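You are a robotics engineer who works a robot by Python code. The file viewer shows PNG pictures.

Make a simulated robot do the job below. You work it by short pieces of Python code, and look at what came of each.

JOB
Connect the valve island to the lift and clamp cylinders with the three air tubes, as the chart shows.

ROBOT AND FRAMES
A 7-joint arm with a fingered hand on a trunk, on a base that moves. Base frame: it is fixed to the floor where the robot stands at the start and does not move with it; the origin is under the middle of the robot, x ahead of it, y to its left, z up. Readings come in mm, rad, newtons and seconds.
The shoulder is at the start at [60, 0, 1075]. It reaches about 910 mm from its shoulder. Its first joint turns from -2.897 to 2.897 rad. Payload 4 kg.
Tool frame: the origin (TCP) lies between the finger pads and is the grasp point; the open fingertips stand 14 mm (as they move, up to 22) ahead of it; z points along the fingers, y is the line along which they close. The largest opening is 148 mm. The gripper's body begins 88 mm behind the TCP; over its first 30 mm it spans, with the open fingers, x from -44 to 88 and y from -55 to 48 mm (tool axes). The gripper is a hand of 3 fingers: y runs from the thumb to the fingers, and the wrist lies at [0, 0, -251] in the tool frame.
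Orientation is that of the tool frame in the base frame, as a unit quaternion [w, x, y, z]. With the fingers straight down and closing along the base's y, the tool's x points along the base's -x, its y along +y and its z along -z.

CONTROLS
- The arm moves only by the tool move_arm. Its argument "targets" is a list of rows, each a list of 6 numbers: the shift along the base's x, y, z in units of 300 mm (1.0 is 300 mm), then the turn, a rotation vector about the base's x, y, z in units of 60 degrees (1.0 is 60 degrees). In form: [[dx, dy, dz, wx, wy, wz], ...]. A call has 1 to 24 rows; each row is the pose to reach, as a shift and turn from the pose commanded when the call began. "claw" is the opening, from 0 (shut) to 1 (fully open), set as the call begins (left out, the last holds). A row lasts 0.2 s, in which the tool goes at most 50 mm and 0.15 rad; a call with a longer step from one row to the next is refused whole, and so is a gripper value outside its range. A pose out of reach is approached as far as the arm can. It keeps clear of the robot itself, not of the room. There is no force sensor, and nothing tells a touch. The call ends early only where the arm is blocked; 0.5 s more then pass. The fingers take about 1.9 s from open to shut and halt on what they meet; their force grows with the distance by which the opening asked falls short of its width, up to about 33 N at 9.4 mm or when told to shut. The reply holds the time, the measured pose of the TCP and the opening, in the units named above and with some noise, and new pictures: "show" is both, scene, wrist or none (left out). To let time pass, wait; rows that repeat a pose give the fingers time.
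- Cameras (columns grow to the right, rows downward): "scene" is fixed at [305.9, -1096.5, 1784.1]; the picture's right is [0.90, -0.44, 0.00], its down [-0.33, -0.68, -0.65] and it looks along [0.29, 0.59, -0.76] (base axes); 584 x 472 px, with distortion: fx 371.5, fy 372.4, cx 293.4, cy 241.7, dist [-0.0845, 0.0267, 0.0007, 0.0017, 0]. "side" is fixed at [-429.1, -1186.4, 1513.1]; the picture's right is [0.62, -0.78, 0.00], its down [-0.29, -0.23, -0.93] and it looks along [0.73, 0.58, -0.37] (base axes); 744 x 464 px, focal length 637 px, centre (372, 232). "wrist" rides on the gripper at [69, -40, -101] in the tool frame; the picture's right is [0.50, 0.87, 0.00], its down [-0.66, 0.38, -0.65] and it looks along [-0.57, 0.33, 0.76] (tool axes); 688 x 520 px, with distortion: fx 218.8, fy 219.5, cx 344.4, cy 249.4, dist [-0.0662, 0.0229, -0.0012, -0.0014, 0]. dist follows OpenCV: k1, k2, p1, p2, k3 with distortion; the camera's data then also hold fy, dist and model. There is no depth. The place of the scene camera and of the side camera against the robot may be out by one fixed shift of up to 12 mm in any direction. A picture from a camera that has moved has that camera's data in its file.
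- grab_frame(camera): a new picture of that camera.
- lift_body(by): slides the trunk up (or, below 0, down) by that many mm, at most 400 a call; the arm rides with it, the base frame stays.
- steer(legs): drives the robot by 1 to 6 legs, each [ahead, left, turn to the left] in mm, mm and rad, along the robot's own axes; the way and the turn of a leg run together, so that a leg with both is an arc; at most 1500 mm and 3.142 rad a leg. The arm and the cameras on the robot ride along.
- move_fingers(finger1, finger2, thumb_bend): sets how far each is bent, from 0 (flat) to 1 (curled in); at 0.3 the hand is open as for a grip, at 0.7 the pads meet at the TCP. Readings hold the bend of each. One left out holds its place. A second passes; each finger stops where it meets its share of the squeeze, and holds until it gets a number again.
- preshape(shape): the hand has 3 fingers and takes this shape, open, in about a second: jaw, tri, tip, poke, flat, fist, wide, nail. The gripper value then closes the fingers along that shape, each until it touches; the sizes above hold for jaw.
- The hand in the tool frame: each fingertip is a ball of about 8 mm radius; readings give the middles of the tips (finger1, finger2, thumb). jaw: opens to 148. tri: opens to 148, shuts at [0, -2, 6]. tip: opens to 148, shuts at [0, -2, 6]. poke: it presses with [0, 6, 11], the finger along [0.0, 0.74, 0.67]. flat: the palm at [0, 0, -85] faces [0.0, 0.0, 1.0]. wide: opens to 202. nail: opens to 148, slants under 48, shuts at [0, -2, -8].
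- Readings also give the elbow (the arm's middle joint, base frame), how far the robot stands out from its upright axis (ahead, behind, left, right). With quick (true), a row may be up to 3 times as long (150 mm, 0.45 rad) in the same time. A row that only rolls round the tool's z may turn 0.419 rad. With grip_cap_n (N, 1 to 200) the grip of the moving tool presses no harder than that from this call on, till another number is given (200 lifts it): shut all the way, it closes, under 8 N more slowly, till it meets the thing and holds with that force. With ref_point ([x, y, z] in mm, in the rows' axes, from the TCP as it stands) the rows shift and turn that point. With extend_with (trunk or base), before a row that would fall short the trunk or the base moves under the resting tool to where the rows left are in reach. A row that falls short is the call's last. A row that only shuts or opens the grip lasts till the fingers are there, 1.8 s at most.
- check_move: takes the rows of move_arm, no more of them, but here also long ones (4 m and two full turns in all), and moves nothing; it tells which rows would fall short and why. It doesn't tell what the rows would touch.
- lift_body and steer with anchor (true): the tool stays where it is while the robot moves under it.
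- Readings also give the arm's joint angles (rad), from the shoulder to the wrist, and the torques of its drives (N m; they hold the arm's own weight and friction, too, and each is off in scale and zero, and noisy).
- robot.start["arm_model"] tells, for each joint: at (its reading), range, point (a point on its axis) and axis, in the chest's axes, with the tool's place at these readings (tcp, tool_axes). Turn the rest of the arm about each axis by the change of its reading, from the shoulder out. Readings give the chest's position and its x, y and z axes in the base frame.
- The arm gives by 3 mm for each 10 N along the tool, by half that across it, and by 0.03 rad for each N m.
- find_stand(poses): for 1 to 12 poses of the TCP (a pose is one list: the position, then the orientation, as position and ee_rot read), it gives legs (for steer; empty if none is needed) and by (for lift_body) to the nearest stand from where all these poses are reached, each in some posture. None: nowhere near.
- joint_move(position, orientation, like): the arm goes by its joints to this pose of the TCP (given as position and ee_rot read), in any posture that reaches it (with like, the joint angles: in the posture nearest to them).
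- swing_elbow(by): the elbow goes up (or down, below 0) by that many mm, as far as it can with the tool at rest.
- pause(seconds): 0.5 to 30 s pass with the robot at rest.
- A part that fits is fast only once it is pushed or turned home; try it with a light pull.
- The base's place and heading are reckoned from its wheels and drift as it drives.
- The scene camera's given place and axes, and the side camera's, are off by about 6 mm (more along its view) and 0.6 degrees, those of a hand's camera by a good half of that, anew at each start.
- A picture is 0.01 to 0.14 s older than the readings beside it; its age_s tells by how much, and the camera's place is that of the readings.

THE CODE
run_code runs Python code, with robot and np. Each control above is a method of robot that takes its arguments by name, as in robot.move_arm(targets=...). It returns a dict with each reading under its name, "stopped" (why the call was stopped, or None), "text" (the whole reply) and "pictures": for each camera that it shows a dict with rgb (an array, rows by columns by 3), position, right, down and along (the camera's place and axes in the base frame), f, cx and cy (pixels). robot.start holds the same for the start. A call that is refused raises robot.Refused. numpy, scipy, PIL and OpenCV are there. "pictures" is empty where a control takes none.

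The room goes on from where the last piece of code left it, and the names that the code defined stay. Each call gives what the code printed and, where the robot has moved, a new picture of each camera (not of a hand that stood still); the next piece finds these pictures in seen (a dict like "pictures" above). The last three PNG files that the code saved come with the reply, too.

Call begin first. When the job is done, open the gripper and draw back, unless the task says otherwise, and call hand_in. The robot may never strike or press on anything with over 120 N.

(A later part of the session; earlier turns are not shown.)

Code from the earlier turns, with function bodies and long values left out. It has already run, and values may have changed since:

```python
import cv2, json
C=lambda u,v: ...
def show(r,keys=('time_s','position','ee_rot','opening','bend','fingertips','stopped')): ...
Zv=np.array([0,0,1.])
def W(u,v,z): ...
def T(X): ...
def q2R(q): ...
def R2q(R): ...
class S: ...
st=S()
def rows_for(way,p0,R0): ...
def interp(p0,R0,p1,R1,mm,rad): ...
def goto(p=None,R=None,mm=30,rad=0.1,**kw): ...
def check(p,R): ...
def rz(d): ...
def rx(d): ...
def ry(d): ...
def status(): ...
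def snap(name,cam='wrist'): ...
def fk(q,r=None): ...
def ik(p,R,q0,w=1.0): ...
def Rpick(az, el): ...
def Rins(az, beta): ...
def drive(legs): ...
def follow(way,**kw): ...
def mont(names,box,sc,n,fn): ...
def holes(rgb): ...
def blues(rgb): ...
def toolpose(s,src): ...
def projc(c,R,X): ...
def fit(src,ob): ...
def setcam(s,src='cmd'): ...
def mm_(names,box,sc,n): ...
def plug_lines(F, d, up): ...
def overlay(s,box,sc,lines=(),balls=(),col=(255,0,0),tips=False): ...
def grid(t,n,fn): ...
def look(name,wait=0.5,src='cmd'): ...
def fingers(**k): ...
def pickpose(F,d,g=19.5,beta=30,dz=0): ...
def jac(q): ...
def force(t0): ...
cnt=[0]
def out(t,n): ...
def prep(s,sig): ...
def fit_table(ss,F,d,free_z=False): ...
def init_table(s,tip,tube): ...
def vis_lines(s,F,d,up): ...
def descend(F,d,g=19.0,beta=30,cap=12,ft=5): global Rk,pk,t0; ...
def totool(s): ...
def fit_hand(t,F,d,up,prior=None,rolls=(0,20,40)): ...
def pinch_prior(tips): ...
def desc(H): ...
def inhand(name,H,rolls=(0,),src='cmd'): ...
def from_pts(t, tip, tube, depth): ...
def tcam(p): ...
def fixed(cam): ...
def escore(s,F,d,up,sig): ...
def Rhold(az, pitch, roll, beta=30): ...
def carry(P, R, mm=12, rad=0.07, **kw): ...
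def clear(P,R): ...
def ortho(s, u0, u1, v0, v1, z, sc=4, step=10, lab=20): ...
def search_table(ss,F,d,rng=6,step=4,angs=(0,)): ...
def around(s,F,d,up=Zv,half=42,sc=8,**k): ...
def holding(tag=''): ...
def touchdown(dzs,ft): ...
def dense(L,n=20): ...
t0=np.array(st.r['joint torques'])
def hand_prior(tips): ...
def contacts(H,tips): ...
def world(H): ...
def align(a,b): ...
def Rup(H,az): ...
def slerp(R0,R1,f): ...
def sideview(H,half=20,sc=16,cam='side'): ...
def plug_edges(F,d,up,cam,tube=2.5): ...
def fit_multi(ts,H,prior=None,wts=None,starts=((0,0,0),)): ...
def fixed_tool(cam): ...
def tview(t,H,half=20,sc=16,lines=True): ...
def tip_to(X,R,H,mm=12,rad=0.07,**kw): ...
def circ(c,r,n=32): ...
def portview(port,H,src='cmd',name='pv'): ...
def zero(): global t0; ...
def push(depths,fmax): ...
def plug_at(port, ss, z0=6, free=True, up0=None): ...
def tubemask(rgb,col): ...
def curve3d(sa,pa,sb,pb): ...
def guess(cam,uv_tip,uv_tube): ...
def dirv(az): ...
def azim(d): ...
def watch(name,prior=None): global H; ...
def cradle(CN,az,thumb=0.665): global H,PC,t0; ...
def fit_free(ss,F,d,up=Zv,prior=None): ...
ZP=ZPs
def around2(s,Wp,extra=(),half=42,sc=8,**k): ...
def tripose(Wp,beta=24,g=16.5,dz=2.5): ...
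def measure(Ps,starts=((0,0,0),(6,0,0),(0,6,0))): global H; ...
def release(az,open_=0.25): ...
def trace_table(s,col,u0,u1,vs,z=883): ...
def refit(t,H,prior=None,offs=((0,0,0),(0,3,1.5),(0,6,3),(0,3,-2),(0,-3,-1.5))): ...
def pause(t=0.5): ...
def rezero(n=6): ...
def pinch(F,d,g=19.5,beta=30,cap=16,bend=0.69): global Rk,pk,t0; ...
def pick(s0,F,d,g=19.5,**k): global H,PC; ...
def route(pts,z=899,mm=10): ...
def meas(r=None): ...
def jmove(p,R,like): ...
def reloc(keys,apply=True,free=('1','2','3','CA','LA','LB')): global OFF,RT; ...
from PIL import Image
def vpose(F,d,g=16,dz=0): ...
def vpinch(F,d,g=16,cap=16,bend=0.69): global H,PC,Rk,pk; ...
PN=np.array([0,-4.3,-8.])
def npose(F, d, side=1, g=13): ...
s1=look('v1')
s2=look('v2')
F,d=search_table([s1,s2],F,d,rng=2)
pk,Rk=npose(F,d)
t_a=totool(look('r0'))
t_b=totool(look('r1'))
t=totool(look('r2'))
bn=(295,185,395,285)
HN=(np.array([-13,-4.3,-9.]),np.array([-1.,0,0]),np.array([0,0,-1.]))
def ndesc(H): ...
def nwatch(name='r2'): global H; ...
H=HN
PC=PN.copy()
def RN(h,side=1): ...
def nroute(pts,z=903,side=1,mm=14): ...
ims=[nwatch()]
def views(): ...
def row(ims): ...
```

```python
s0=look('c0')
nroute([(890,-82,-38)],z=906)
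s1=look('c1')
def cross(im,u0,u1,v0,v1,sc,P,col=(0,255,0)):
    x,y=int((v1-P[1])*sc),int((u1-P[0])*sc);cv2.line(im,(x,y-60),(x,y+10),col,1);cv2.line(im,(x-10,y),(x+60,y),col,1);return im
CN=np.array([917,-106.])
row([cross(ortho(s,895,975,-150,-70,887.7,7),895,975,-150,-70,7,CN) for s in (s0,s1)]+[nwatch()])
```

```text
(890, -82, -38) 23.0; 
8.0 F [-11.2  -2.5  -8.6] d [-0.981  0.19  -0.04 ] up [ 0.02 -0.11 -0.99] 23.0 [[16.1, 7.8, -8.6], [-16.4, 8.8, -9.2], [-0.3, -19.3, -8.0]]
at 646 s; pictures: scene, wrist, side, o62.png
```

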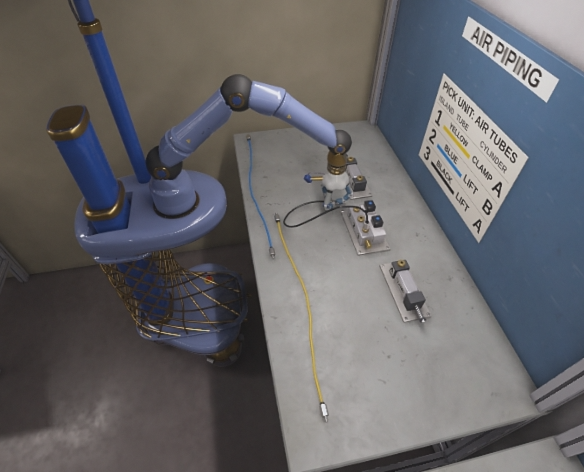

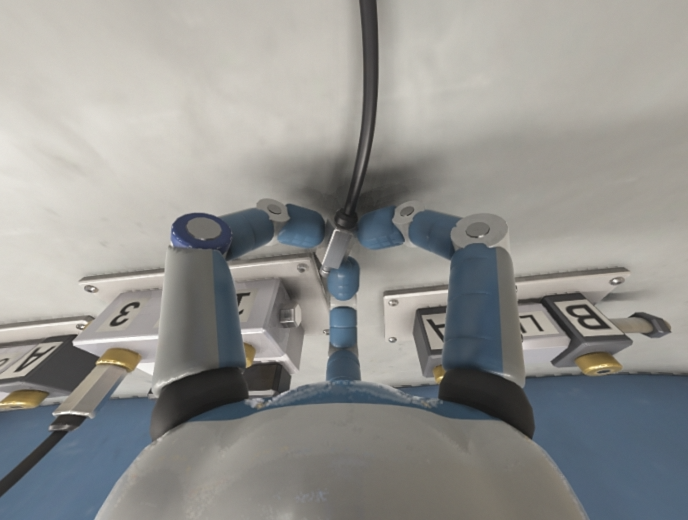

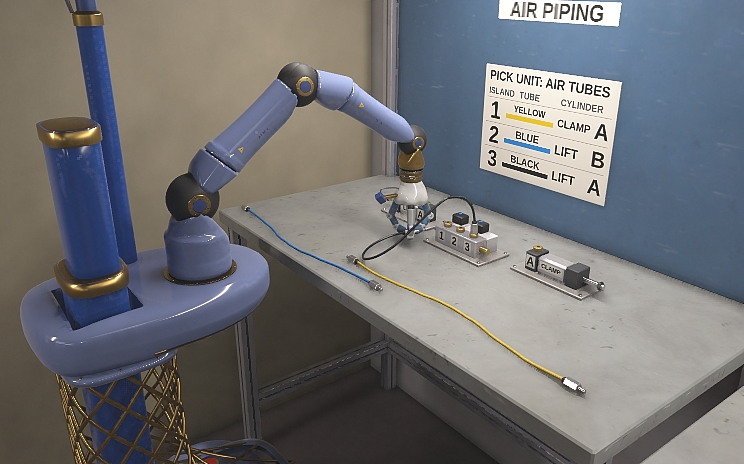

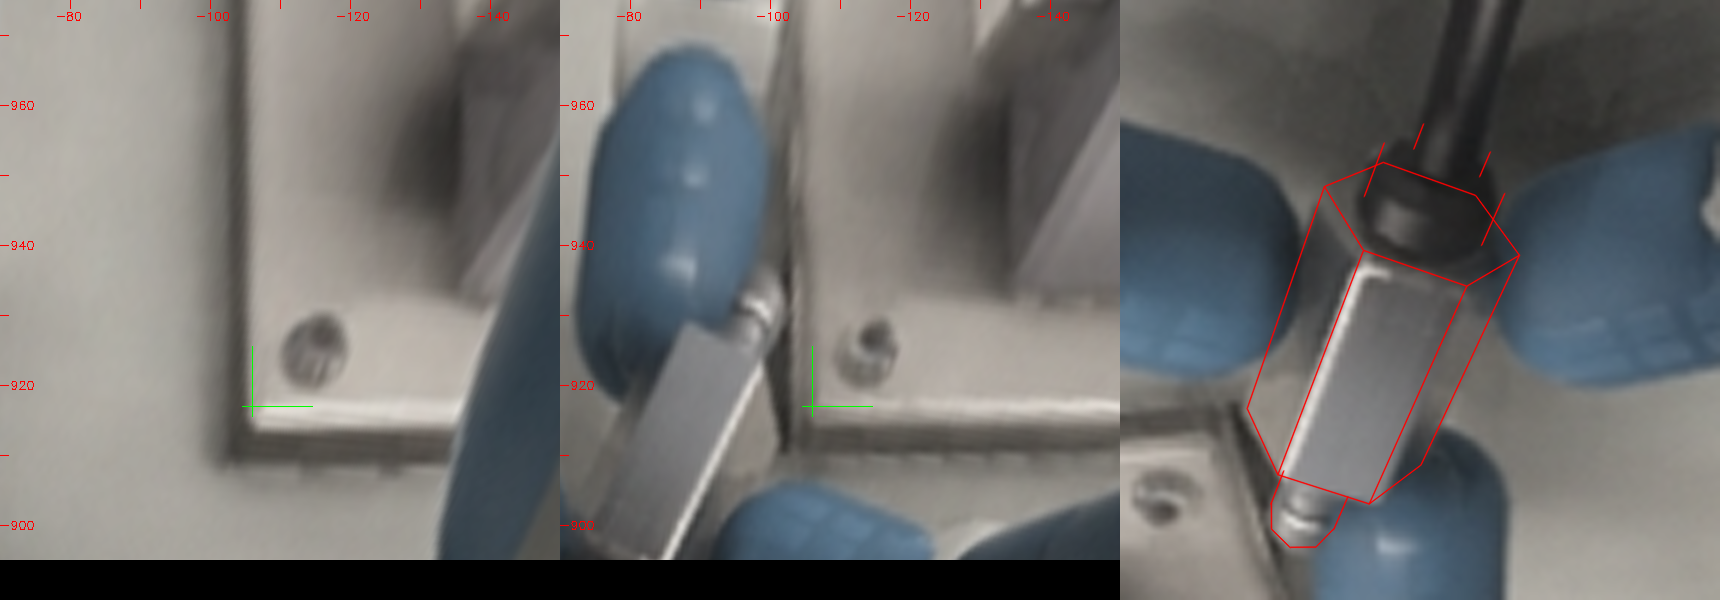

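```python
def nplace(CN,h,side=1,g=18.5,s=0,ft=1.0):
    # h: heading of the plug itself
    global pk,Rk
    R=RN(h,side);R=rz(h-azim(R@H[1]))@R
    d=dirv(h);Fw=np.r_[CN,895.8]+d*g+dirv(h+90)*s
    pk=Fw-R@H[0];pk[2]=895.8-(R@(H[0]-H[1]*13))[2];Rk=R
    goto(pk+[0,0,9],Rk,mm=10);goto(pk+[0,0,4],Rk,mm=3);zero()
    dz=touchdown([2.5,1.5,1,.5,0,-.5,-1,-1.5,-2,-2.5],ft)
    return Fw,d
CN=np.array([916,-105.5])
Fw,d=nplace(CN,-27,s=-1.5)
ims=[nwatch()]
goto(claw=0.2);pause(1.0);print(st.r['fingertips']);t=totool(look('r3'));ims.append(overlay(t,bn,6,vis_lines(t,*H)))
row(ims)
```

```text
2.5 [-0.1  0.  -0.1]; 1.5 [-0.1 -0.1 -0.1]; 1 [-0.1 -0.   0.1]; 0.5 [-0.2  0.   0.2]; 0 [ 0.1 -0.1 -0.2]; -0.5 [ 0.   0.  -0.3]; -1 [-0.2 -0.1  0.5]; -1.5 [-0.2 -0.1  0.7]; -2 [-0.3 -0.1  2.9]; 
7.9 F [-11.9  -2.4  -8.9] d [-0.983  0.18  -0.03 ] up [ 0.03 -0.02 -1.  ] 23.2 [[14.9, 8.6, -9.4], [-16.4, 8.8, -9.2], [0.0, -20.0, -8.9]]
[[17.9, 9.7, -8.1], [-17.7, 10.7, -9.1], [-0.5, -22.7, -9.2]]
at 661 s; pictures: scene, wrist, side, o63.png
```

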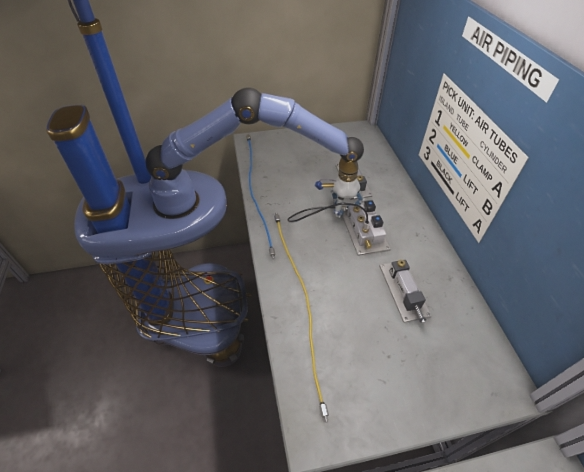

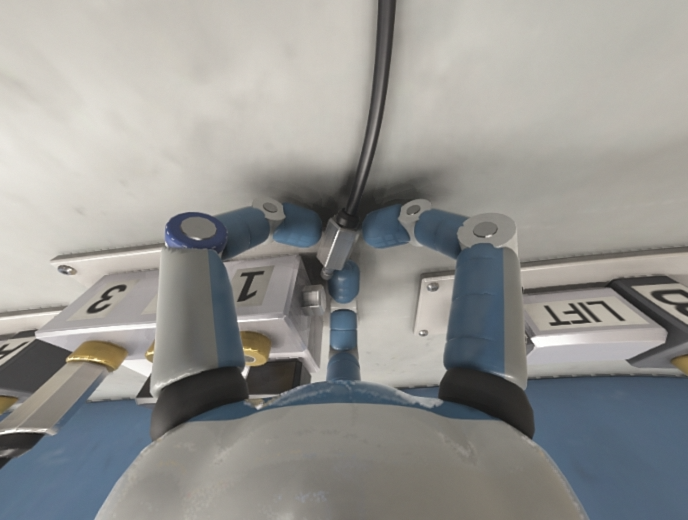

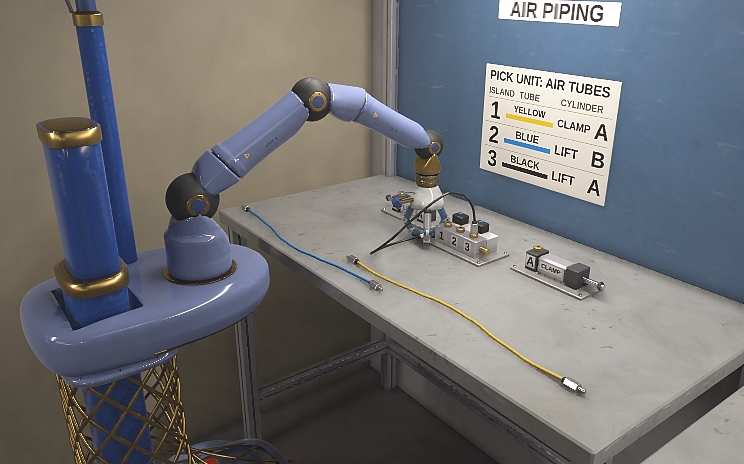

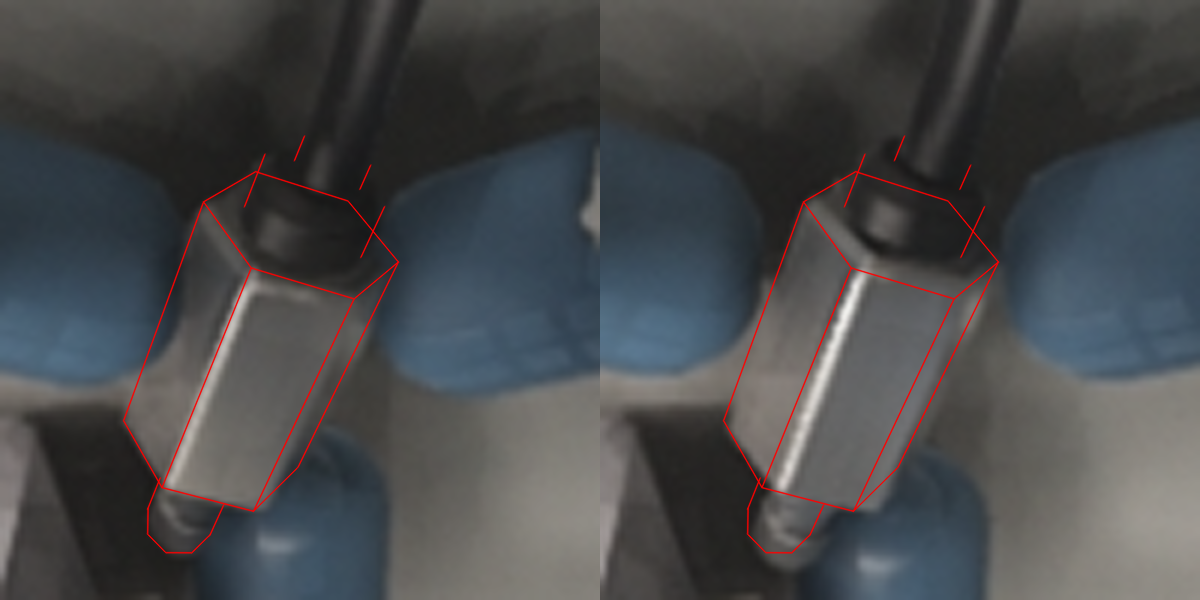

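```python
goto(st.p+[0,0,1],claw=0.25);pause(1.0);s0=look('v0')
goto(st.p+[0,0,18],mm=4);s1=look('v1')
goto(st.p+[-12,12,30],mm=10);s2=look('v2')
def onplate(ss,F,d,rng=4,angs=(-8,0,8)):
    global ZP
    ZP=895.8
    try: F,d=search_table(ss,np.r_[F[:2],ZP],d,rng=rng,angs=angs)
    finally: ZP=887.7
    Wp=fit_free(ss,F,d);print('free',Wp[0].round(1),Wp[1].round(3),Wp[2].round(2),'az',round(azim(Wp[1]),1))
    e=np.r_[CN,895.8]-F;print('apex behind face',round(-e@d,1),'left of axis',round(e@np.cross(Zv,d),1))
    return (F,d,Zv),Wp
Wt,Wp=onplate([s1,s2],Fw,d)
row([around(s,*Wt,half=40,sc=7) for s in (s0,s1,s2)])
```

```text
score 5.9 [ 938.  -114.   895.8] az -15.4
   6.84 F [ 941.7 -109.5  889.5] d [ 0.995  0.046 -0.093] beta -153.8 side 84.1 tip [ 956.1 -108.9  888.2]
free [ 941.7 -109.5  889.5] [ 0.995  0.046 -0.093] [0.09 0.01 1.  ] az 2.6
apex behind face 23.4 left of axis 2.4
at 666 s; pictures: scene, wrist, side, o64.png
```

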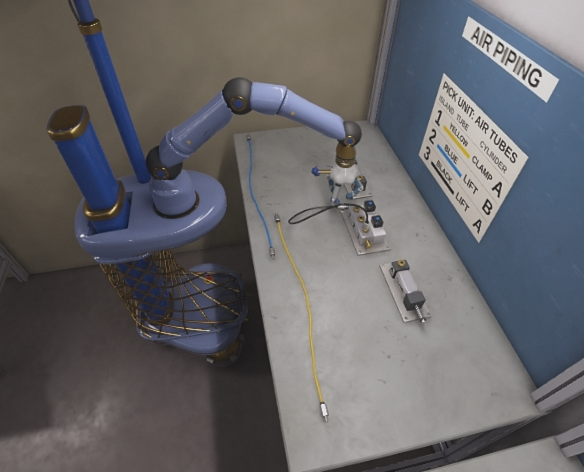

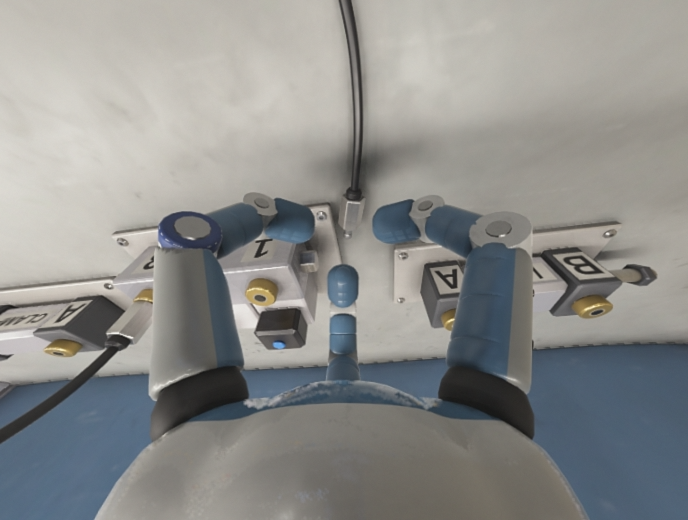

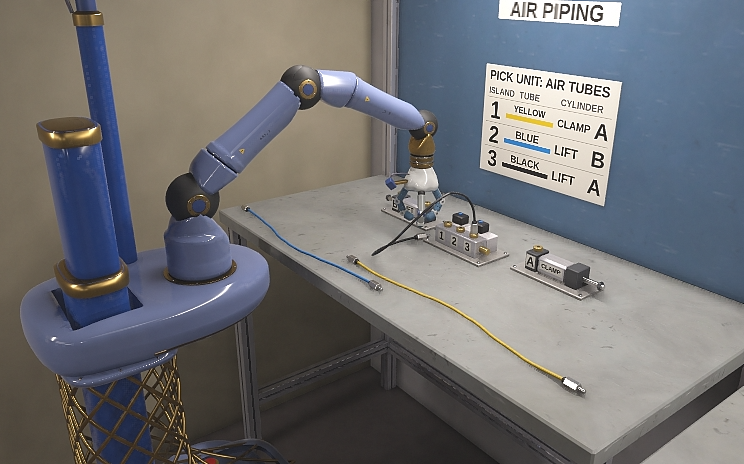

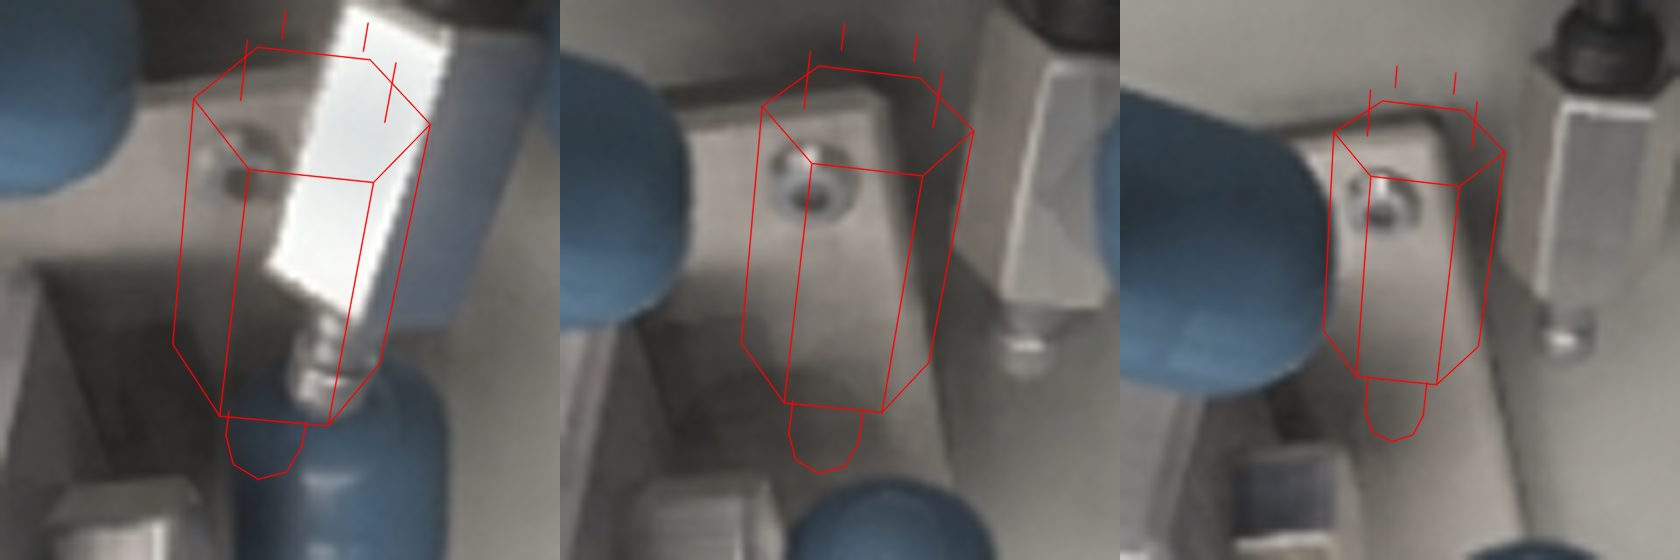

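```python
F,d=search_table([s1,s2],np.array([930,-95,ZP]),dirv(-18),rng=6,angs=(-10,0,10))
Wp=fit_free([s1,s2],F,d)
im=ortho(s2,800,980,-150,-10,886,4)
row([around(s2,F,d,half=40,sc=7),im]+views())
```

```text
score 7.9 [935.2 -93.8 887.7] az -15.0
   7.94 F [936.  -93.1 887.2] d [ 0.972 -0.237  0.01 ] beta 87.5 side 76.3 tip [950.1 -96.5 887.4]
at 666 s; pictures: o65.png
```

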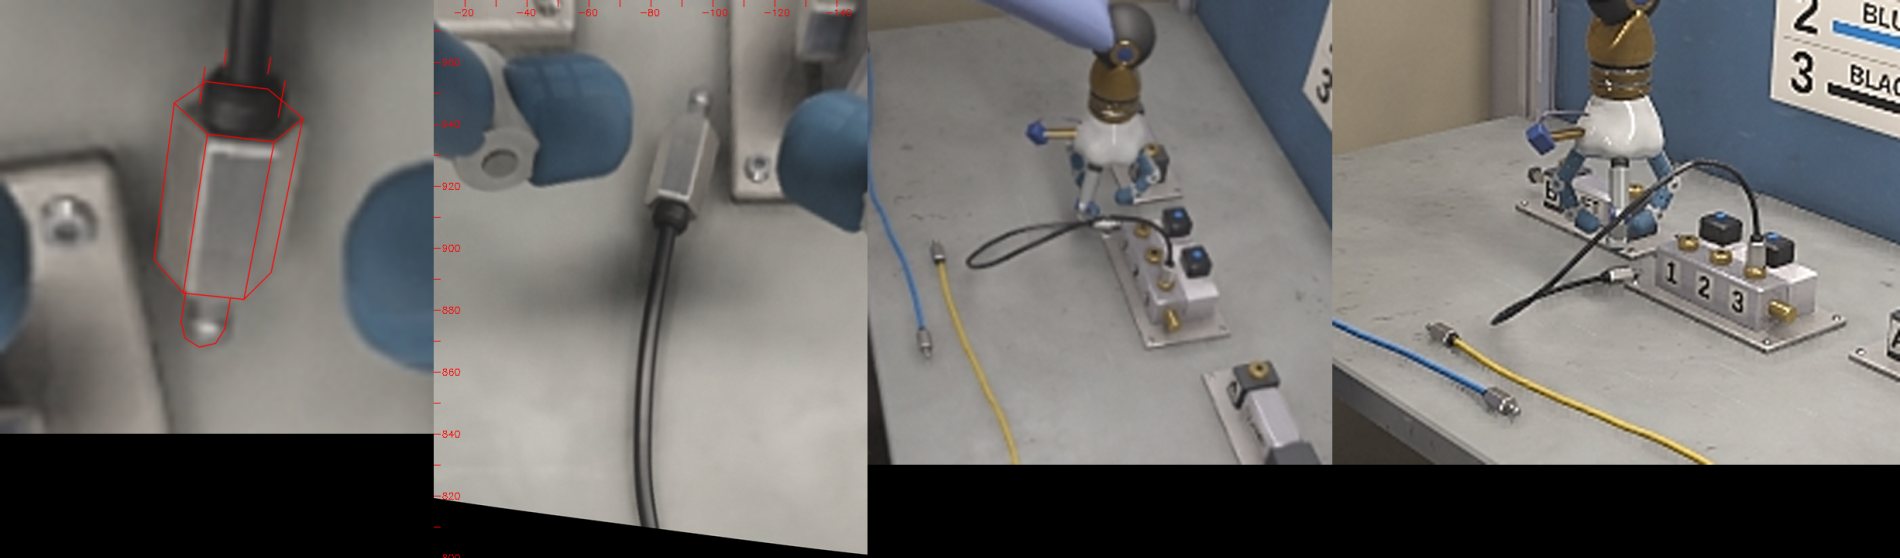

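```python
Rk=RN(-9);pk=np.array([882,-81.3,888.])-Rk@np.array([0,-3.7,-8])
goto(pk+[0,0,30],Rk,mm=14,claw=0.18);goto(pk+[0,0,6],Rk,mm=8);zero()
dz=touchdown([2,0,-.5,-1,-1.5,-2],1.0)
goto(st.p+[0,0,0.7],claw=0.06,grip_cap_n=4);pause(1.0);print(st.r['fingertips'],st.r['opening'])
t=totool(look('r0'));ims=[cv2.resize(t['rgb'][160:340,255:435],(600,600),interpolation=cv2.INTER_CUBIC)]
goto(st.p+[-20,3,3],mm=7);goto(st.p+[-35,-10,0],mm=8)
t=totool(look('r1'));ims+=[cv2.resize(t['rgb'][160:340,255:435],(600,600),interpolation=cv2.INTER_CUBIC)];print(st.r['fingertips'])
row(ims)
```

```text
2 [ 0.1  0.  -0.4]; 0 [ 0.2 -0.  -0.2]; -0.5 [ 0.  0. -0.]; -1 [-0.2 -0.2  0.6]; -1.5 [-0.1 -0.3  0.7]; -2 [-0.2 -0.   2.6]; 
[[9.2, 5.6, -8.6], [-11.1, 6.0, -9.8], [0.2, -12.7, -8.0]] 10.3
[[9.2, 5.6, -8.6], [-11.1, 6.0, -9.8], [0.2, -12.7, -8.0]]
at 681 s; pictures: scene, wrist, side, o66.png
```

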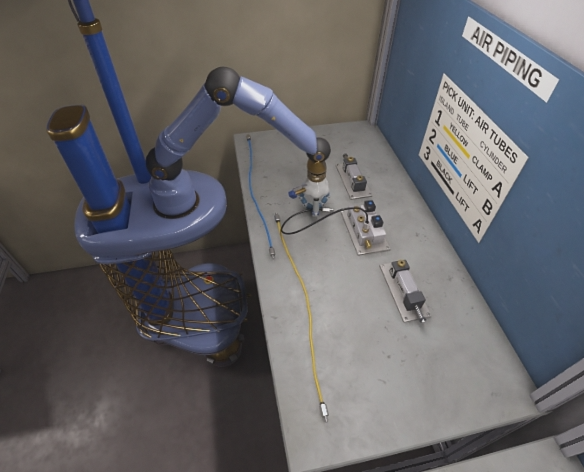

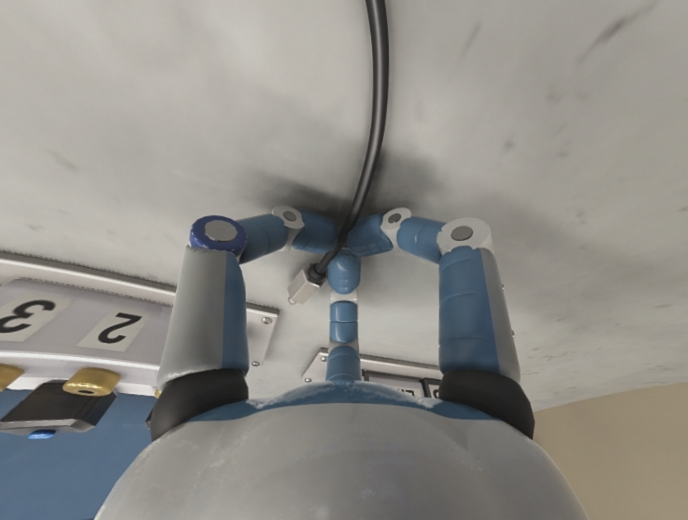

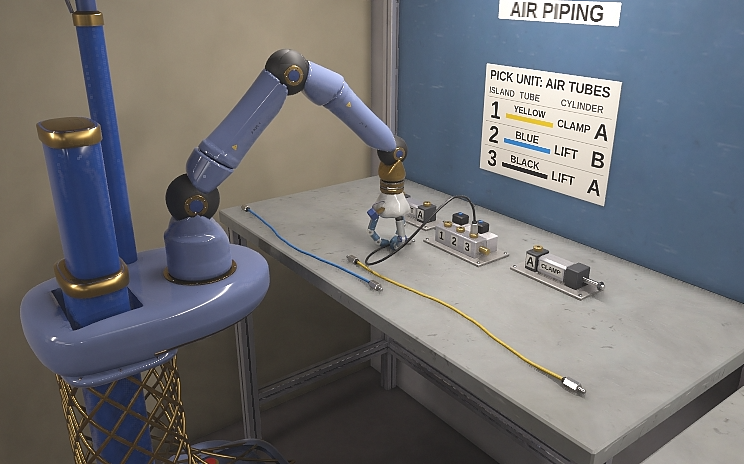

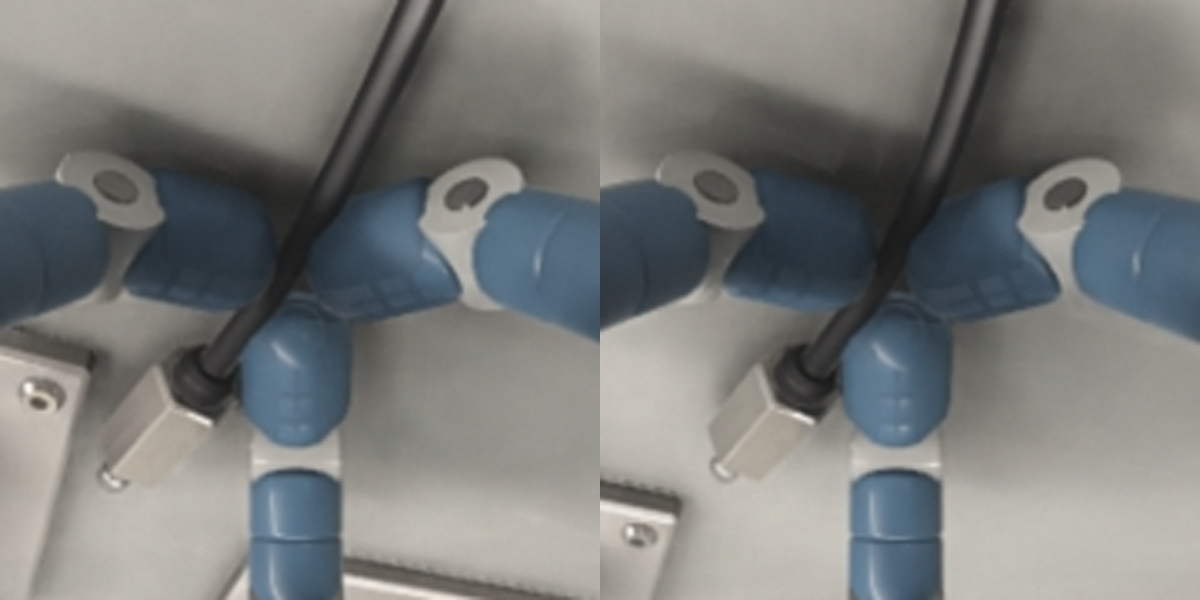

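```python
goto(st.p+[0,-42,0],mm=9);goto(st.p+[0,0,-2.5],mm=3);goto(claw=0.25);pause(1.0)
goto(st.p+[0,0,22],mm=6);goto(st.p+[25,0,15],mm=12);s1=look('v1')
goto(st.p+[12,0,-8],mm=12);s2=look('v2')
F,d=search_table([s1,s2],np.array([880,-135,ZP]),dirv(-10),rng=14,angs=(-20,-10,0,10,20))
row([around(s2,F,d,half=40,sc=7)]+views())
```

```text
score 7.5 [ 880.8 -138.5  887.7] az -8.3
at 689 s; pictures: scene, wrist, side, o67.png
```

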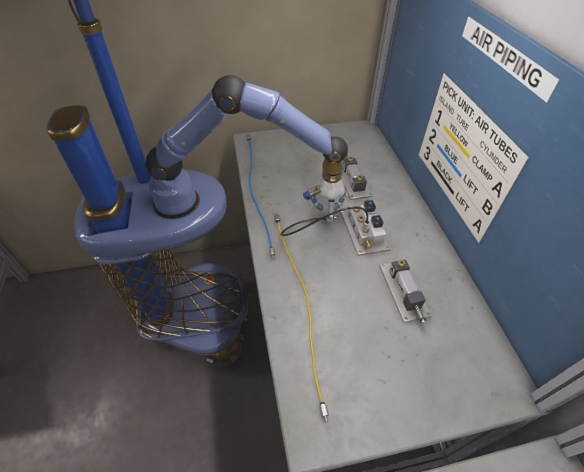

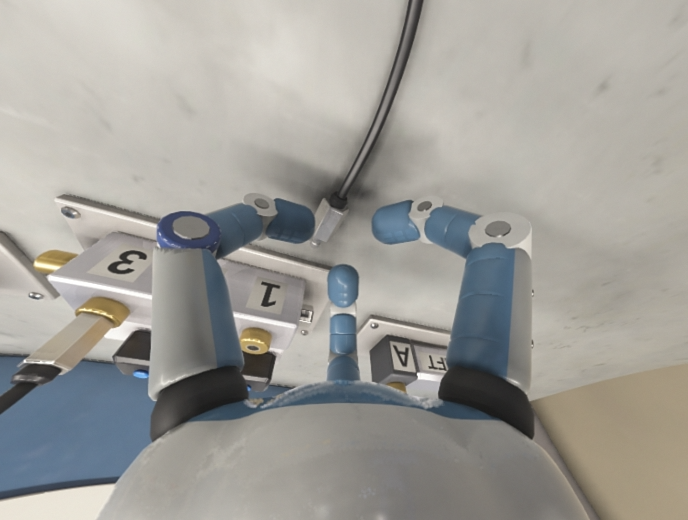

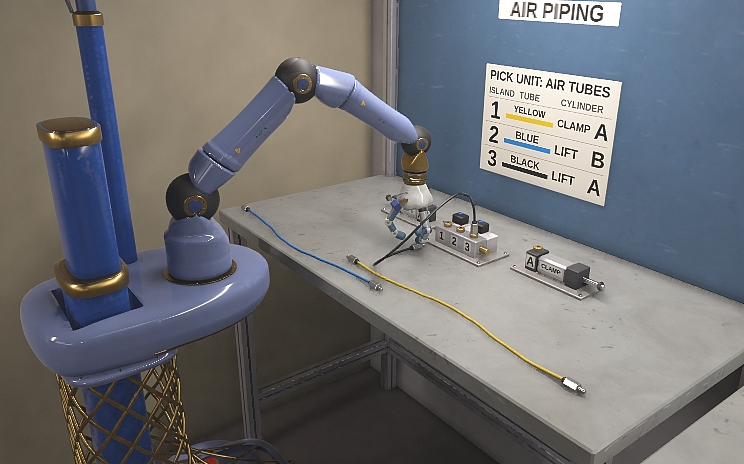

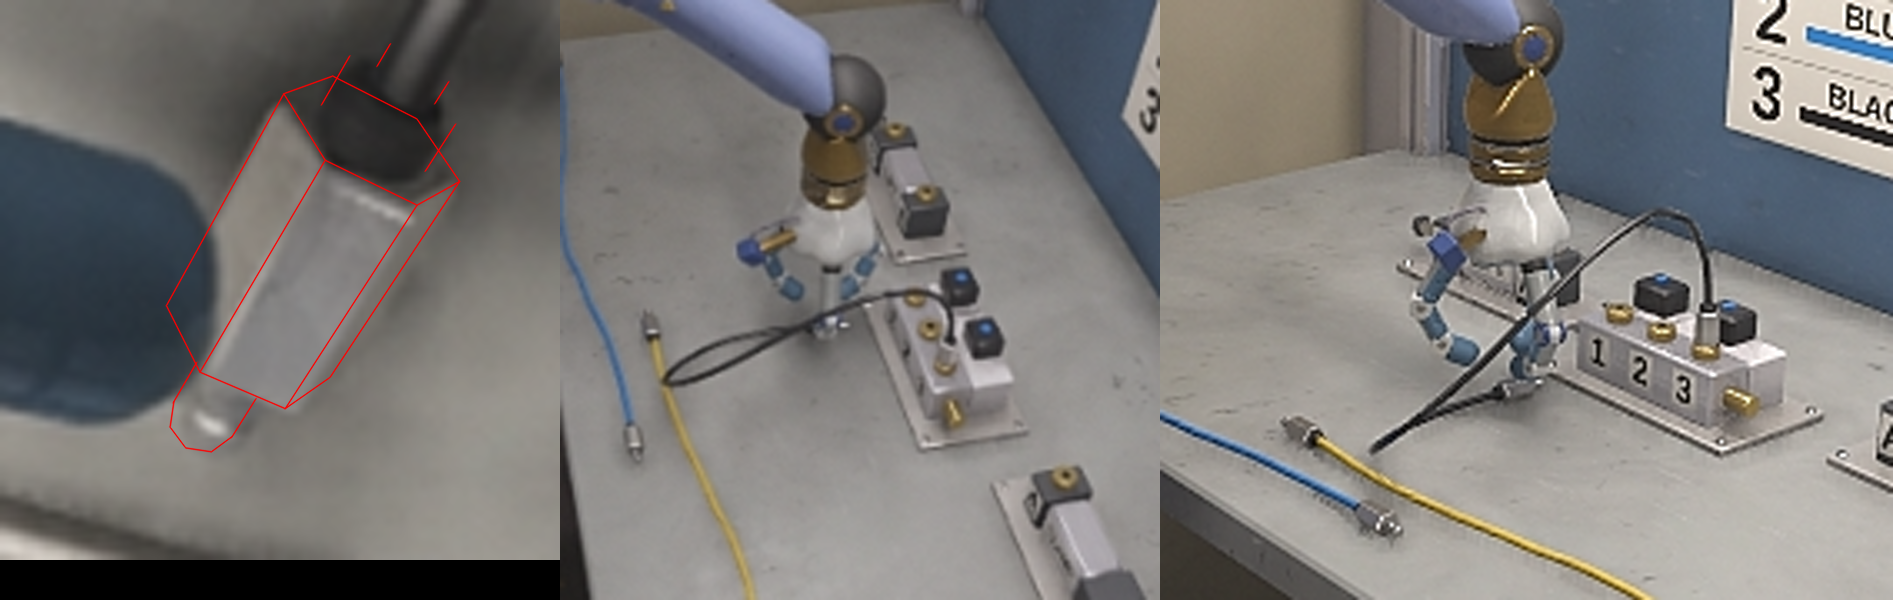

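```python
def npick(ss,F,d,side=1,claw=0.26,lift=16):
    global pk,Rk,H,PC
    pk,Rk=npose(F,d,side)
    goto(pk+[0,0,45],Rk,mm=20,rad=0.13,claw=0.3);s1=look('v1')
    goto(pk+[0,0,28],Rk,mm=10);s2=look('v2')
    F,d=search_table(list(ss)+[s1,s2],F,d,rng=2);ims=[around(s2,F,d,half=40,sc=7)]
    pk,Rk=npose(F,d,side)
    goto(pk+[0,0,9],Rk,mm=6,claw=claw);goto(pk+[0,0,3],Rk,mm=4);zero()
    dz=touchdown([1,0,-.5,-1,-1.5,-2,-2.5],1.2)
    goto(claw=0.0,grip_cap_n=5);pause(1.0);print(force(t0).round(1),st.r['fingertips'],st.r['opening'])
    goto(st.p+[0,0,lift],mm=8);PC=PN.copy()
    H=(np.array([-13.*side,-3.5,-9.]),np.array([-1.*side,0,0]),np.array([0,0,-1.]))
    ims.append(nwatch());return ims
def nwatch(name='r2'):
    global H
    t=totool(look(name));c=[];sx=np.sign(H[1][0])
    for o,a in (((0,0,0),0),((0,0,0),10),((0,0,0),-10),((0,0,-2),0),((2,0,0),0),((-2,0,0),0)):
        dd=rz(a)@H[1];h=fit_hand(t,H[0]-13*H[1]+13*dd+o,dd,H[2],prior=lambda F,d,up:0.05*(F[0]-13*sx)**2+0.05*(F[2]+9)**2,rolls=(0,));c.append((escore(t,*h,0.8),h))
    sc,H=max(c,key=lambda a:a[0]);print(round(sc,1),ndesc(H),st.r['opening'],st.r['fingertips'])
    return overlay(t,bn,6,vis_lines(t,*H))
goto([850,-90,950],mm=20);goto(R=Rins(170,0),rad=0.14);goto(R=Rins(82,0),rad=0.14);status()
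ims=npick([s2],F,d,side=-1,claw=0.24)
row(ims+views())
```

```text
t 695.9 p [848.9 -89.6 949.9] err [-1.1  0.4 -0.1] rot err deg [-0.01  0.11 -0.33] 
 q [-0.239, 0.648, -0.649, 1.58, 0.429, 1.063, 1.189] elbow [ 584.   47. 1330.] 
 open 35.7 [0.65, 0.64, 0.53] [[23.4, 12.8, -7.6], [-23.2, 13.4, -7.9], [-0.1, -26.2, -8.3]]
score 8.9 [ 881.8 -137.2  887.7] az -5.7
1 [ 0.   0.  -0.1]; 0 [ 0.   0.  -0.2]; -0.5 [ 0.1  0.  -0.2]; -1 [ 0.7 -0.3  2. ]; 
[-0.   0.2  0.4] [[15.2, 9.7, -8.8], [-14.6, 8.8, -9.2], [0.6, -20.2, -7.3]] 22.7
7.2 F [13.4 -7.3 -9. ] d [ 0.98  -0.138 -0.144] up [-0.13  0.12 -0.98] 22.6 [[15.2, 9.7, -8.8], [-16.3, 9.3, -8.1], [0.6, -20.2, -7.3]]
at 708 s; pictures: scene, wrist, side, o68.png
```

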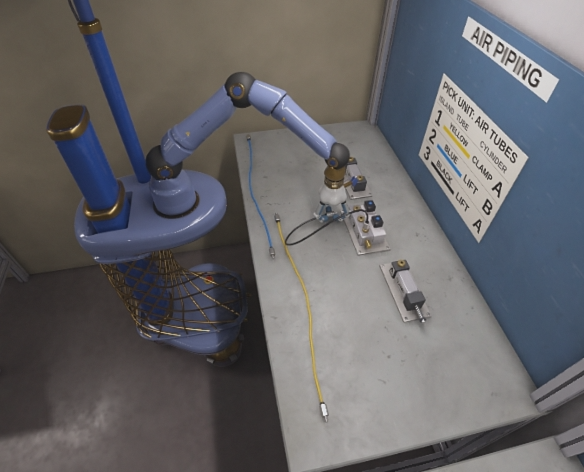

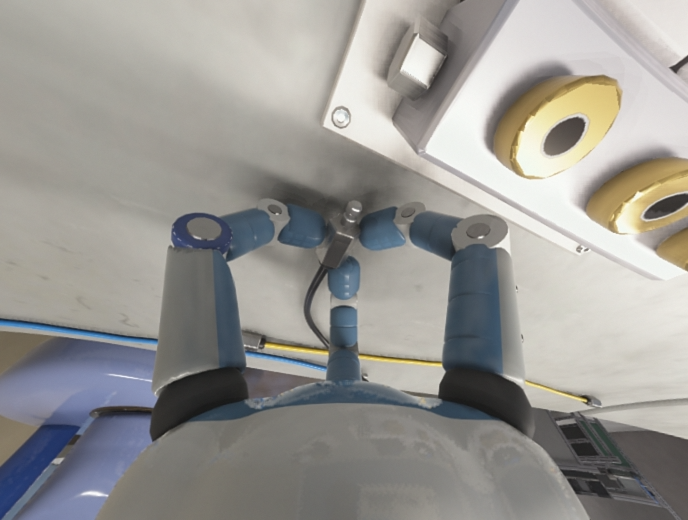

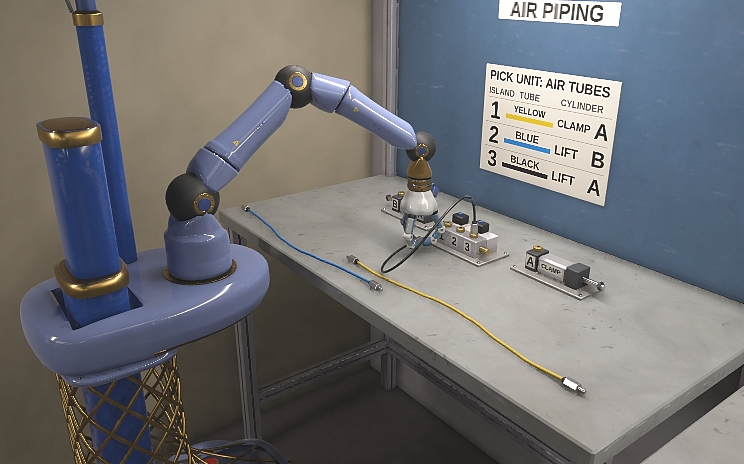

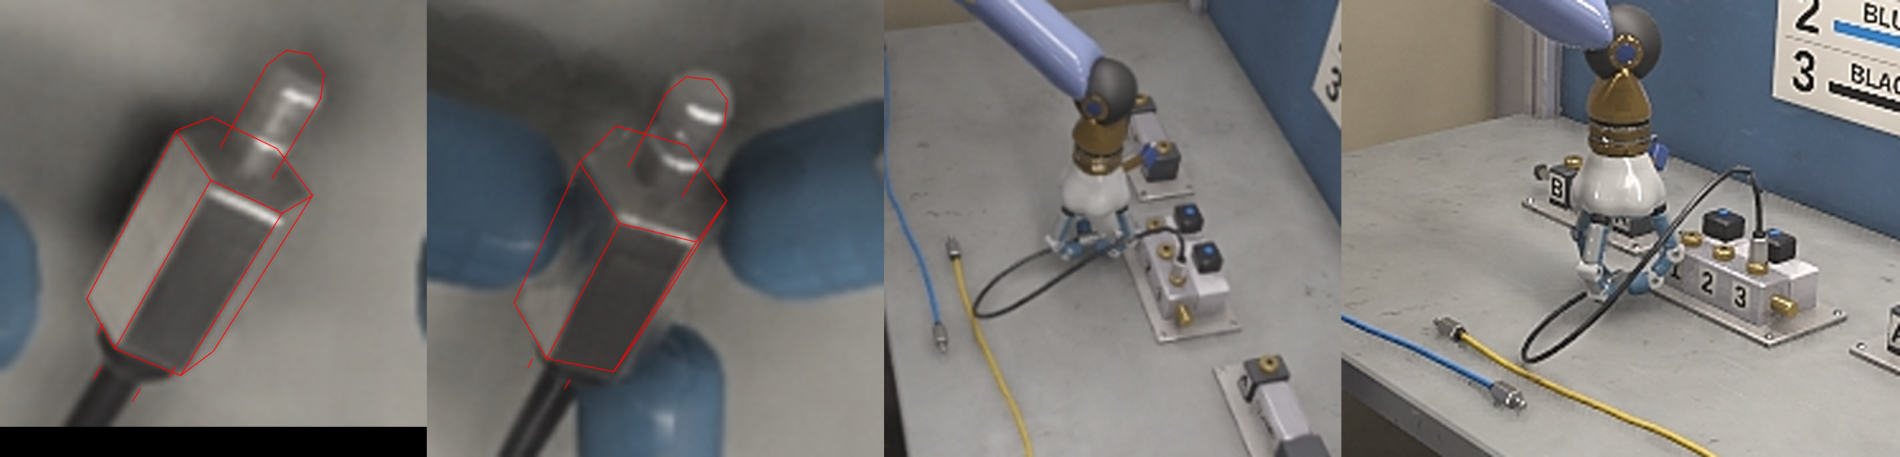

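```python
nroute([(868,-95,0),(895,-72,8)],z=906,side=-1);s0=look('c0')
nroute([(935,-66,13)],z=906,side=-1);s1=look('c1')
CN=np.array([969,-56.])
def cornerview(ss,CN,sc=8): return [cross(ortho(s,CN[0]-25,CN[0]+45,CN[1]-35,CN[1]+35,887.7,sc),CN[0]-25,CN[0]+45,CN[1]-35,CN[1]+35,sc,CN) for s in ss]
row(cornerview([s0,s1],CN)+[nwatch()]);row(views());status()
```

```text
(868, -95, 0) 22.6; (895, -72, 8) 22.6; 
(935, -66, 13) 21.9; 
7.7 F [12.3 -7.5 -8.7] d [ 0.983 -0.131 -0.125] up [-0.1   0.15 -0.98] 21.9 [[13.8, 8.5, -8.4], [-15.0, 9.2, -8.5], [0.6, -20.2, -7.3]]
t 713.5 p [935.4 -68.9 898.8] err [-0.5  1.2  0.8] rot err deg [-0.08 -0.14 -0.1 ] 
 q [-0.127, 0.916, -0.504, 1.197, 0.438, 1.127, 0.949] elbow [ 646.   35. 1256.] 
 open 21.9 [0.71, 0.71, 0.57] [[13.8, 8.5, -8.4], [-15.0, 9.2, -8.5], [0.6, -20.2, -7.3]]
at 714 s; pictures: scene, wrist, side, o69.png, o70.png
```

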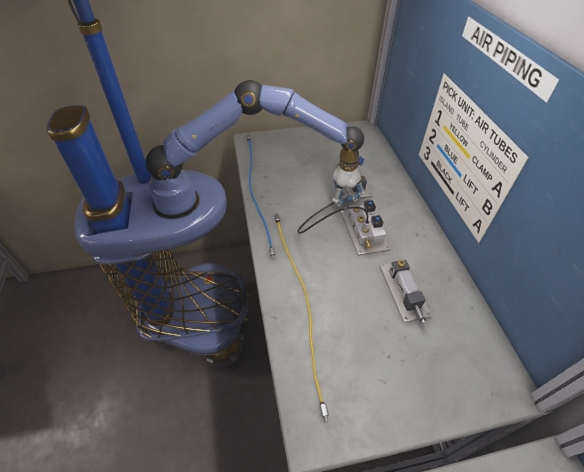

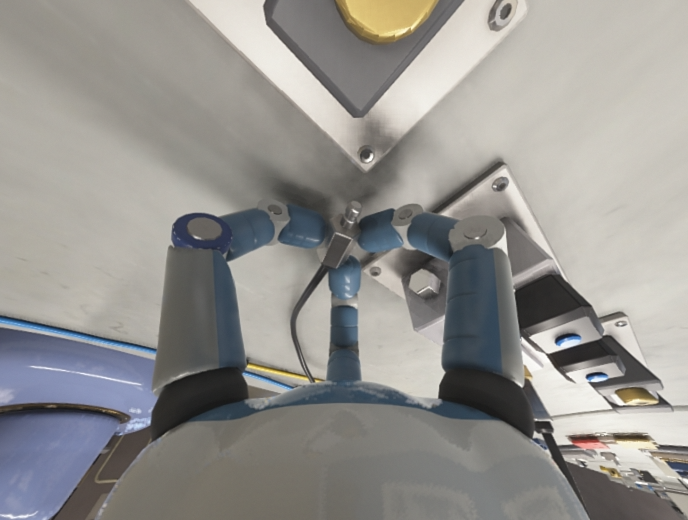

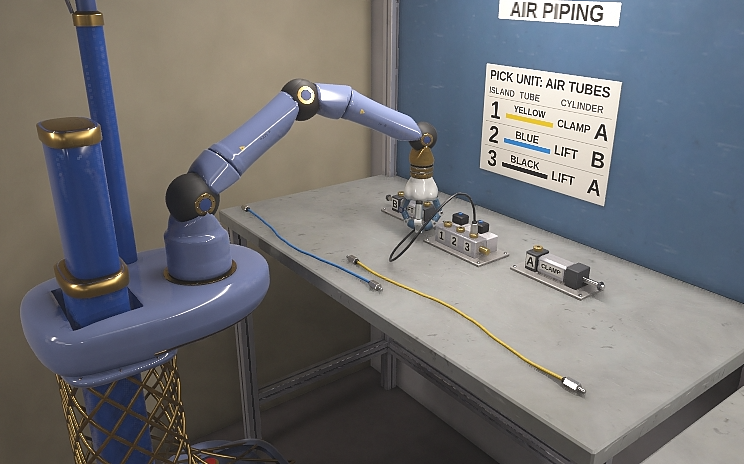

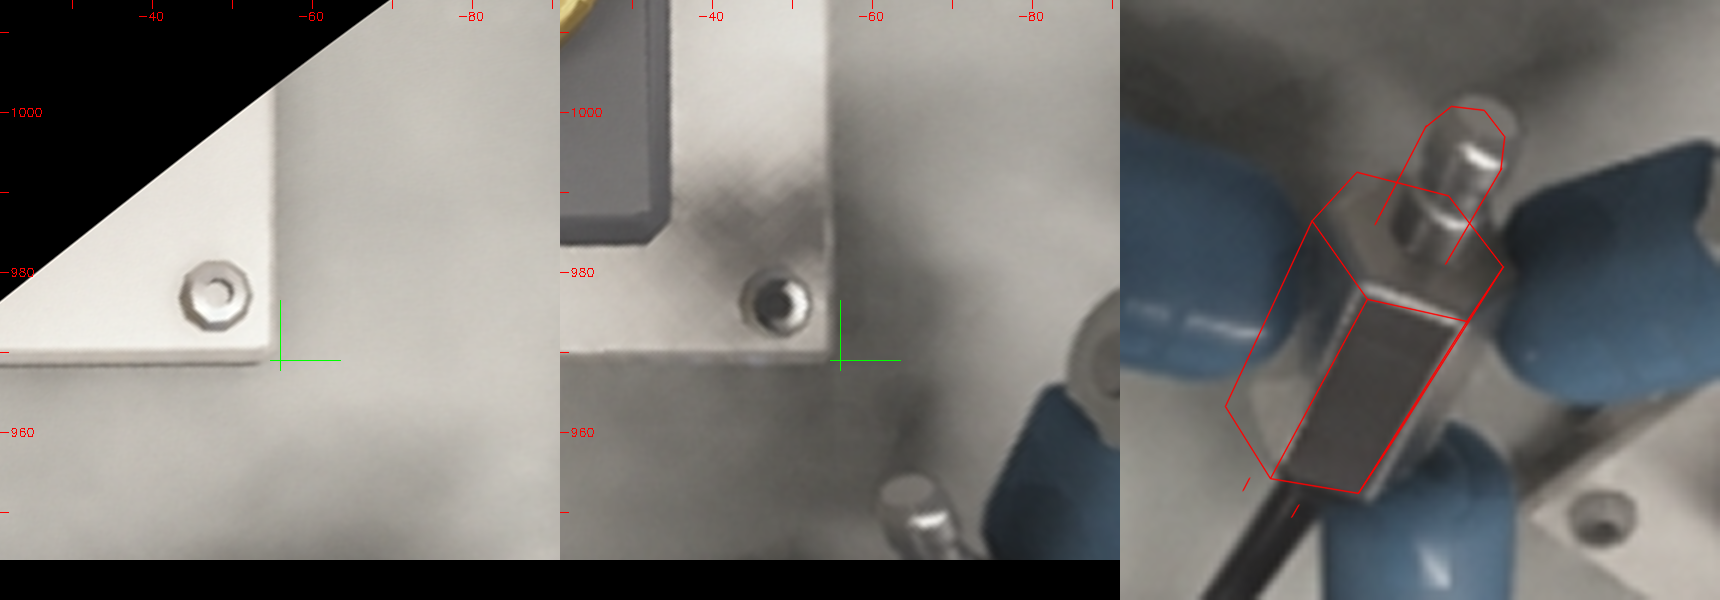

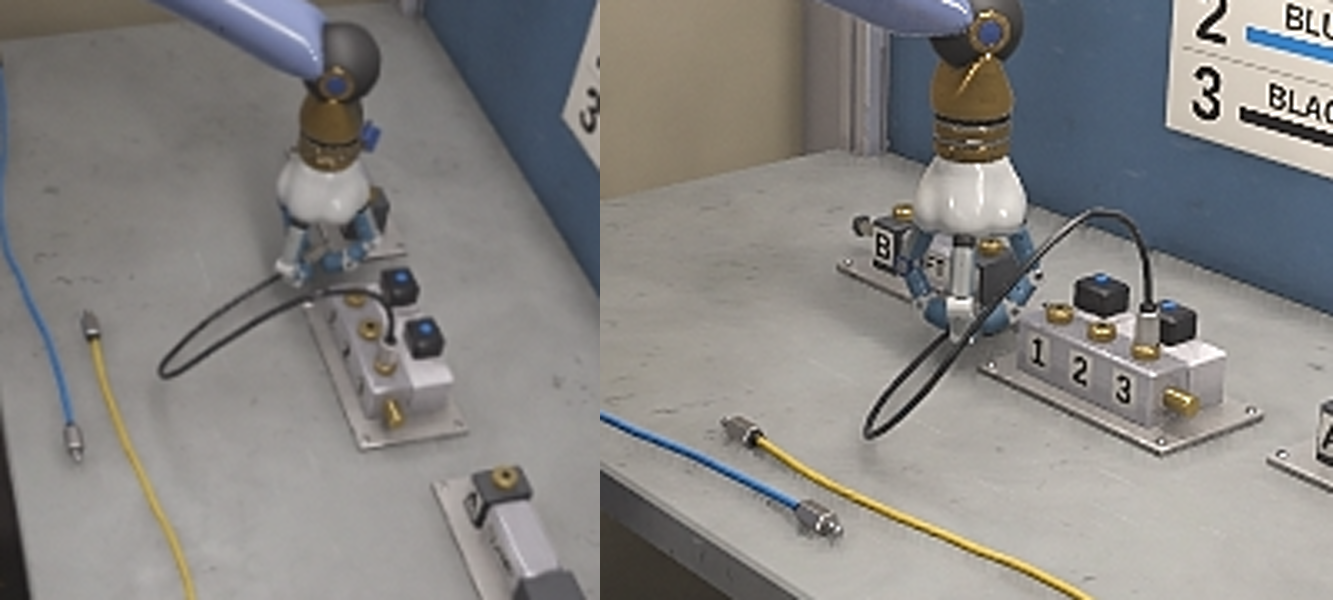

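```python
CN=np.array([968.7,-55.])
Fw,d=nplace(CN,22,side=-1,g=19.5,s=2.5,ft=0.9)
ims=[nwatch()]
goto(claw=0.2);pause(1.0);print(st.r['fingertips']);t=totool(look('r3'));ims.append(overlay(t,bn,6,vis_lines(t,*H)))
goto(claw=0.25);pause(1.0);print(st.r['fingertips']);t=totool(look('r3'));ims.append(overlay(t,bn,6,vis_lines(t,*H)))
row(ims)
```

```text
2.5 [ 0.2 -0.  -0.3]; 1.5 [ 0.1  0.  -0.2]; 1 [ 0.2  0.1 -0.2]; 0.5 [ 0.1 -0.  -0.4]; 0 [ 0.2  0.  -0.3]; -0.5 [ 0.1  0.1 -0.2]; -1 [ 0.1 -0.1 -0.2]; -1.5 [-0.1 -0.   0.1]; -2 [-0.   0.   2.3]; 
8.2 F [11.5 -6.8 -8.2] d [ 0.974 -0.147 -0.172] up [-0.15  0.15 -0.98] 22.3 [[13.8, 8.5, -8.4], [-13.6, 9.1, -9.2], [-0.1, -19.7, -9.0]]
[[19.8, 12.0, -8.2], [-20.2, 11.2, -8.9], [0.8, -23.0, -7.6]]
[[22.7, 12.8, -8.4], [-23.6, 13.0, -7.8], [-0.7, -26.7, -8.4]]
at 731 s; pictures: scene, wrist, side, o71.png
```

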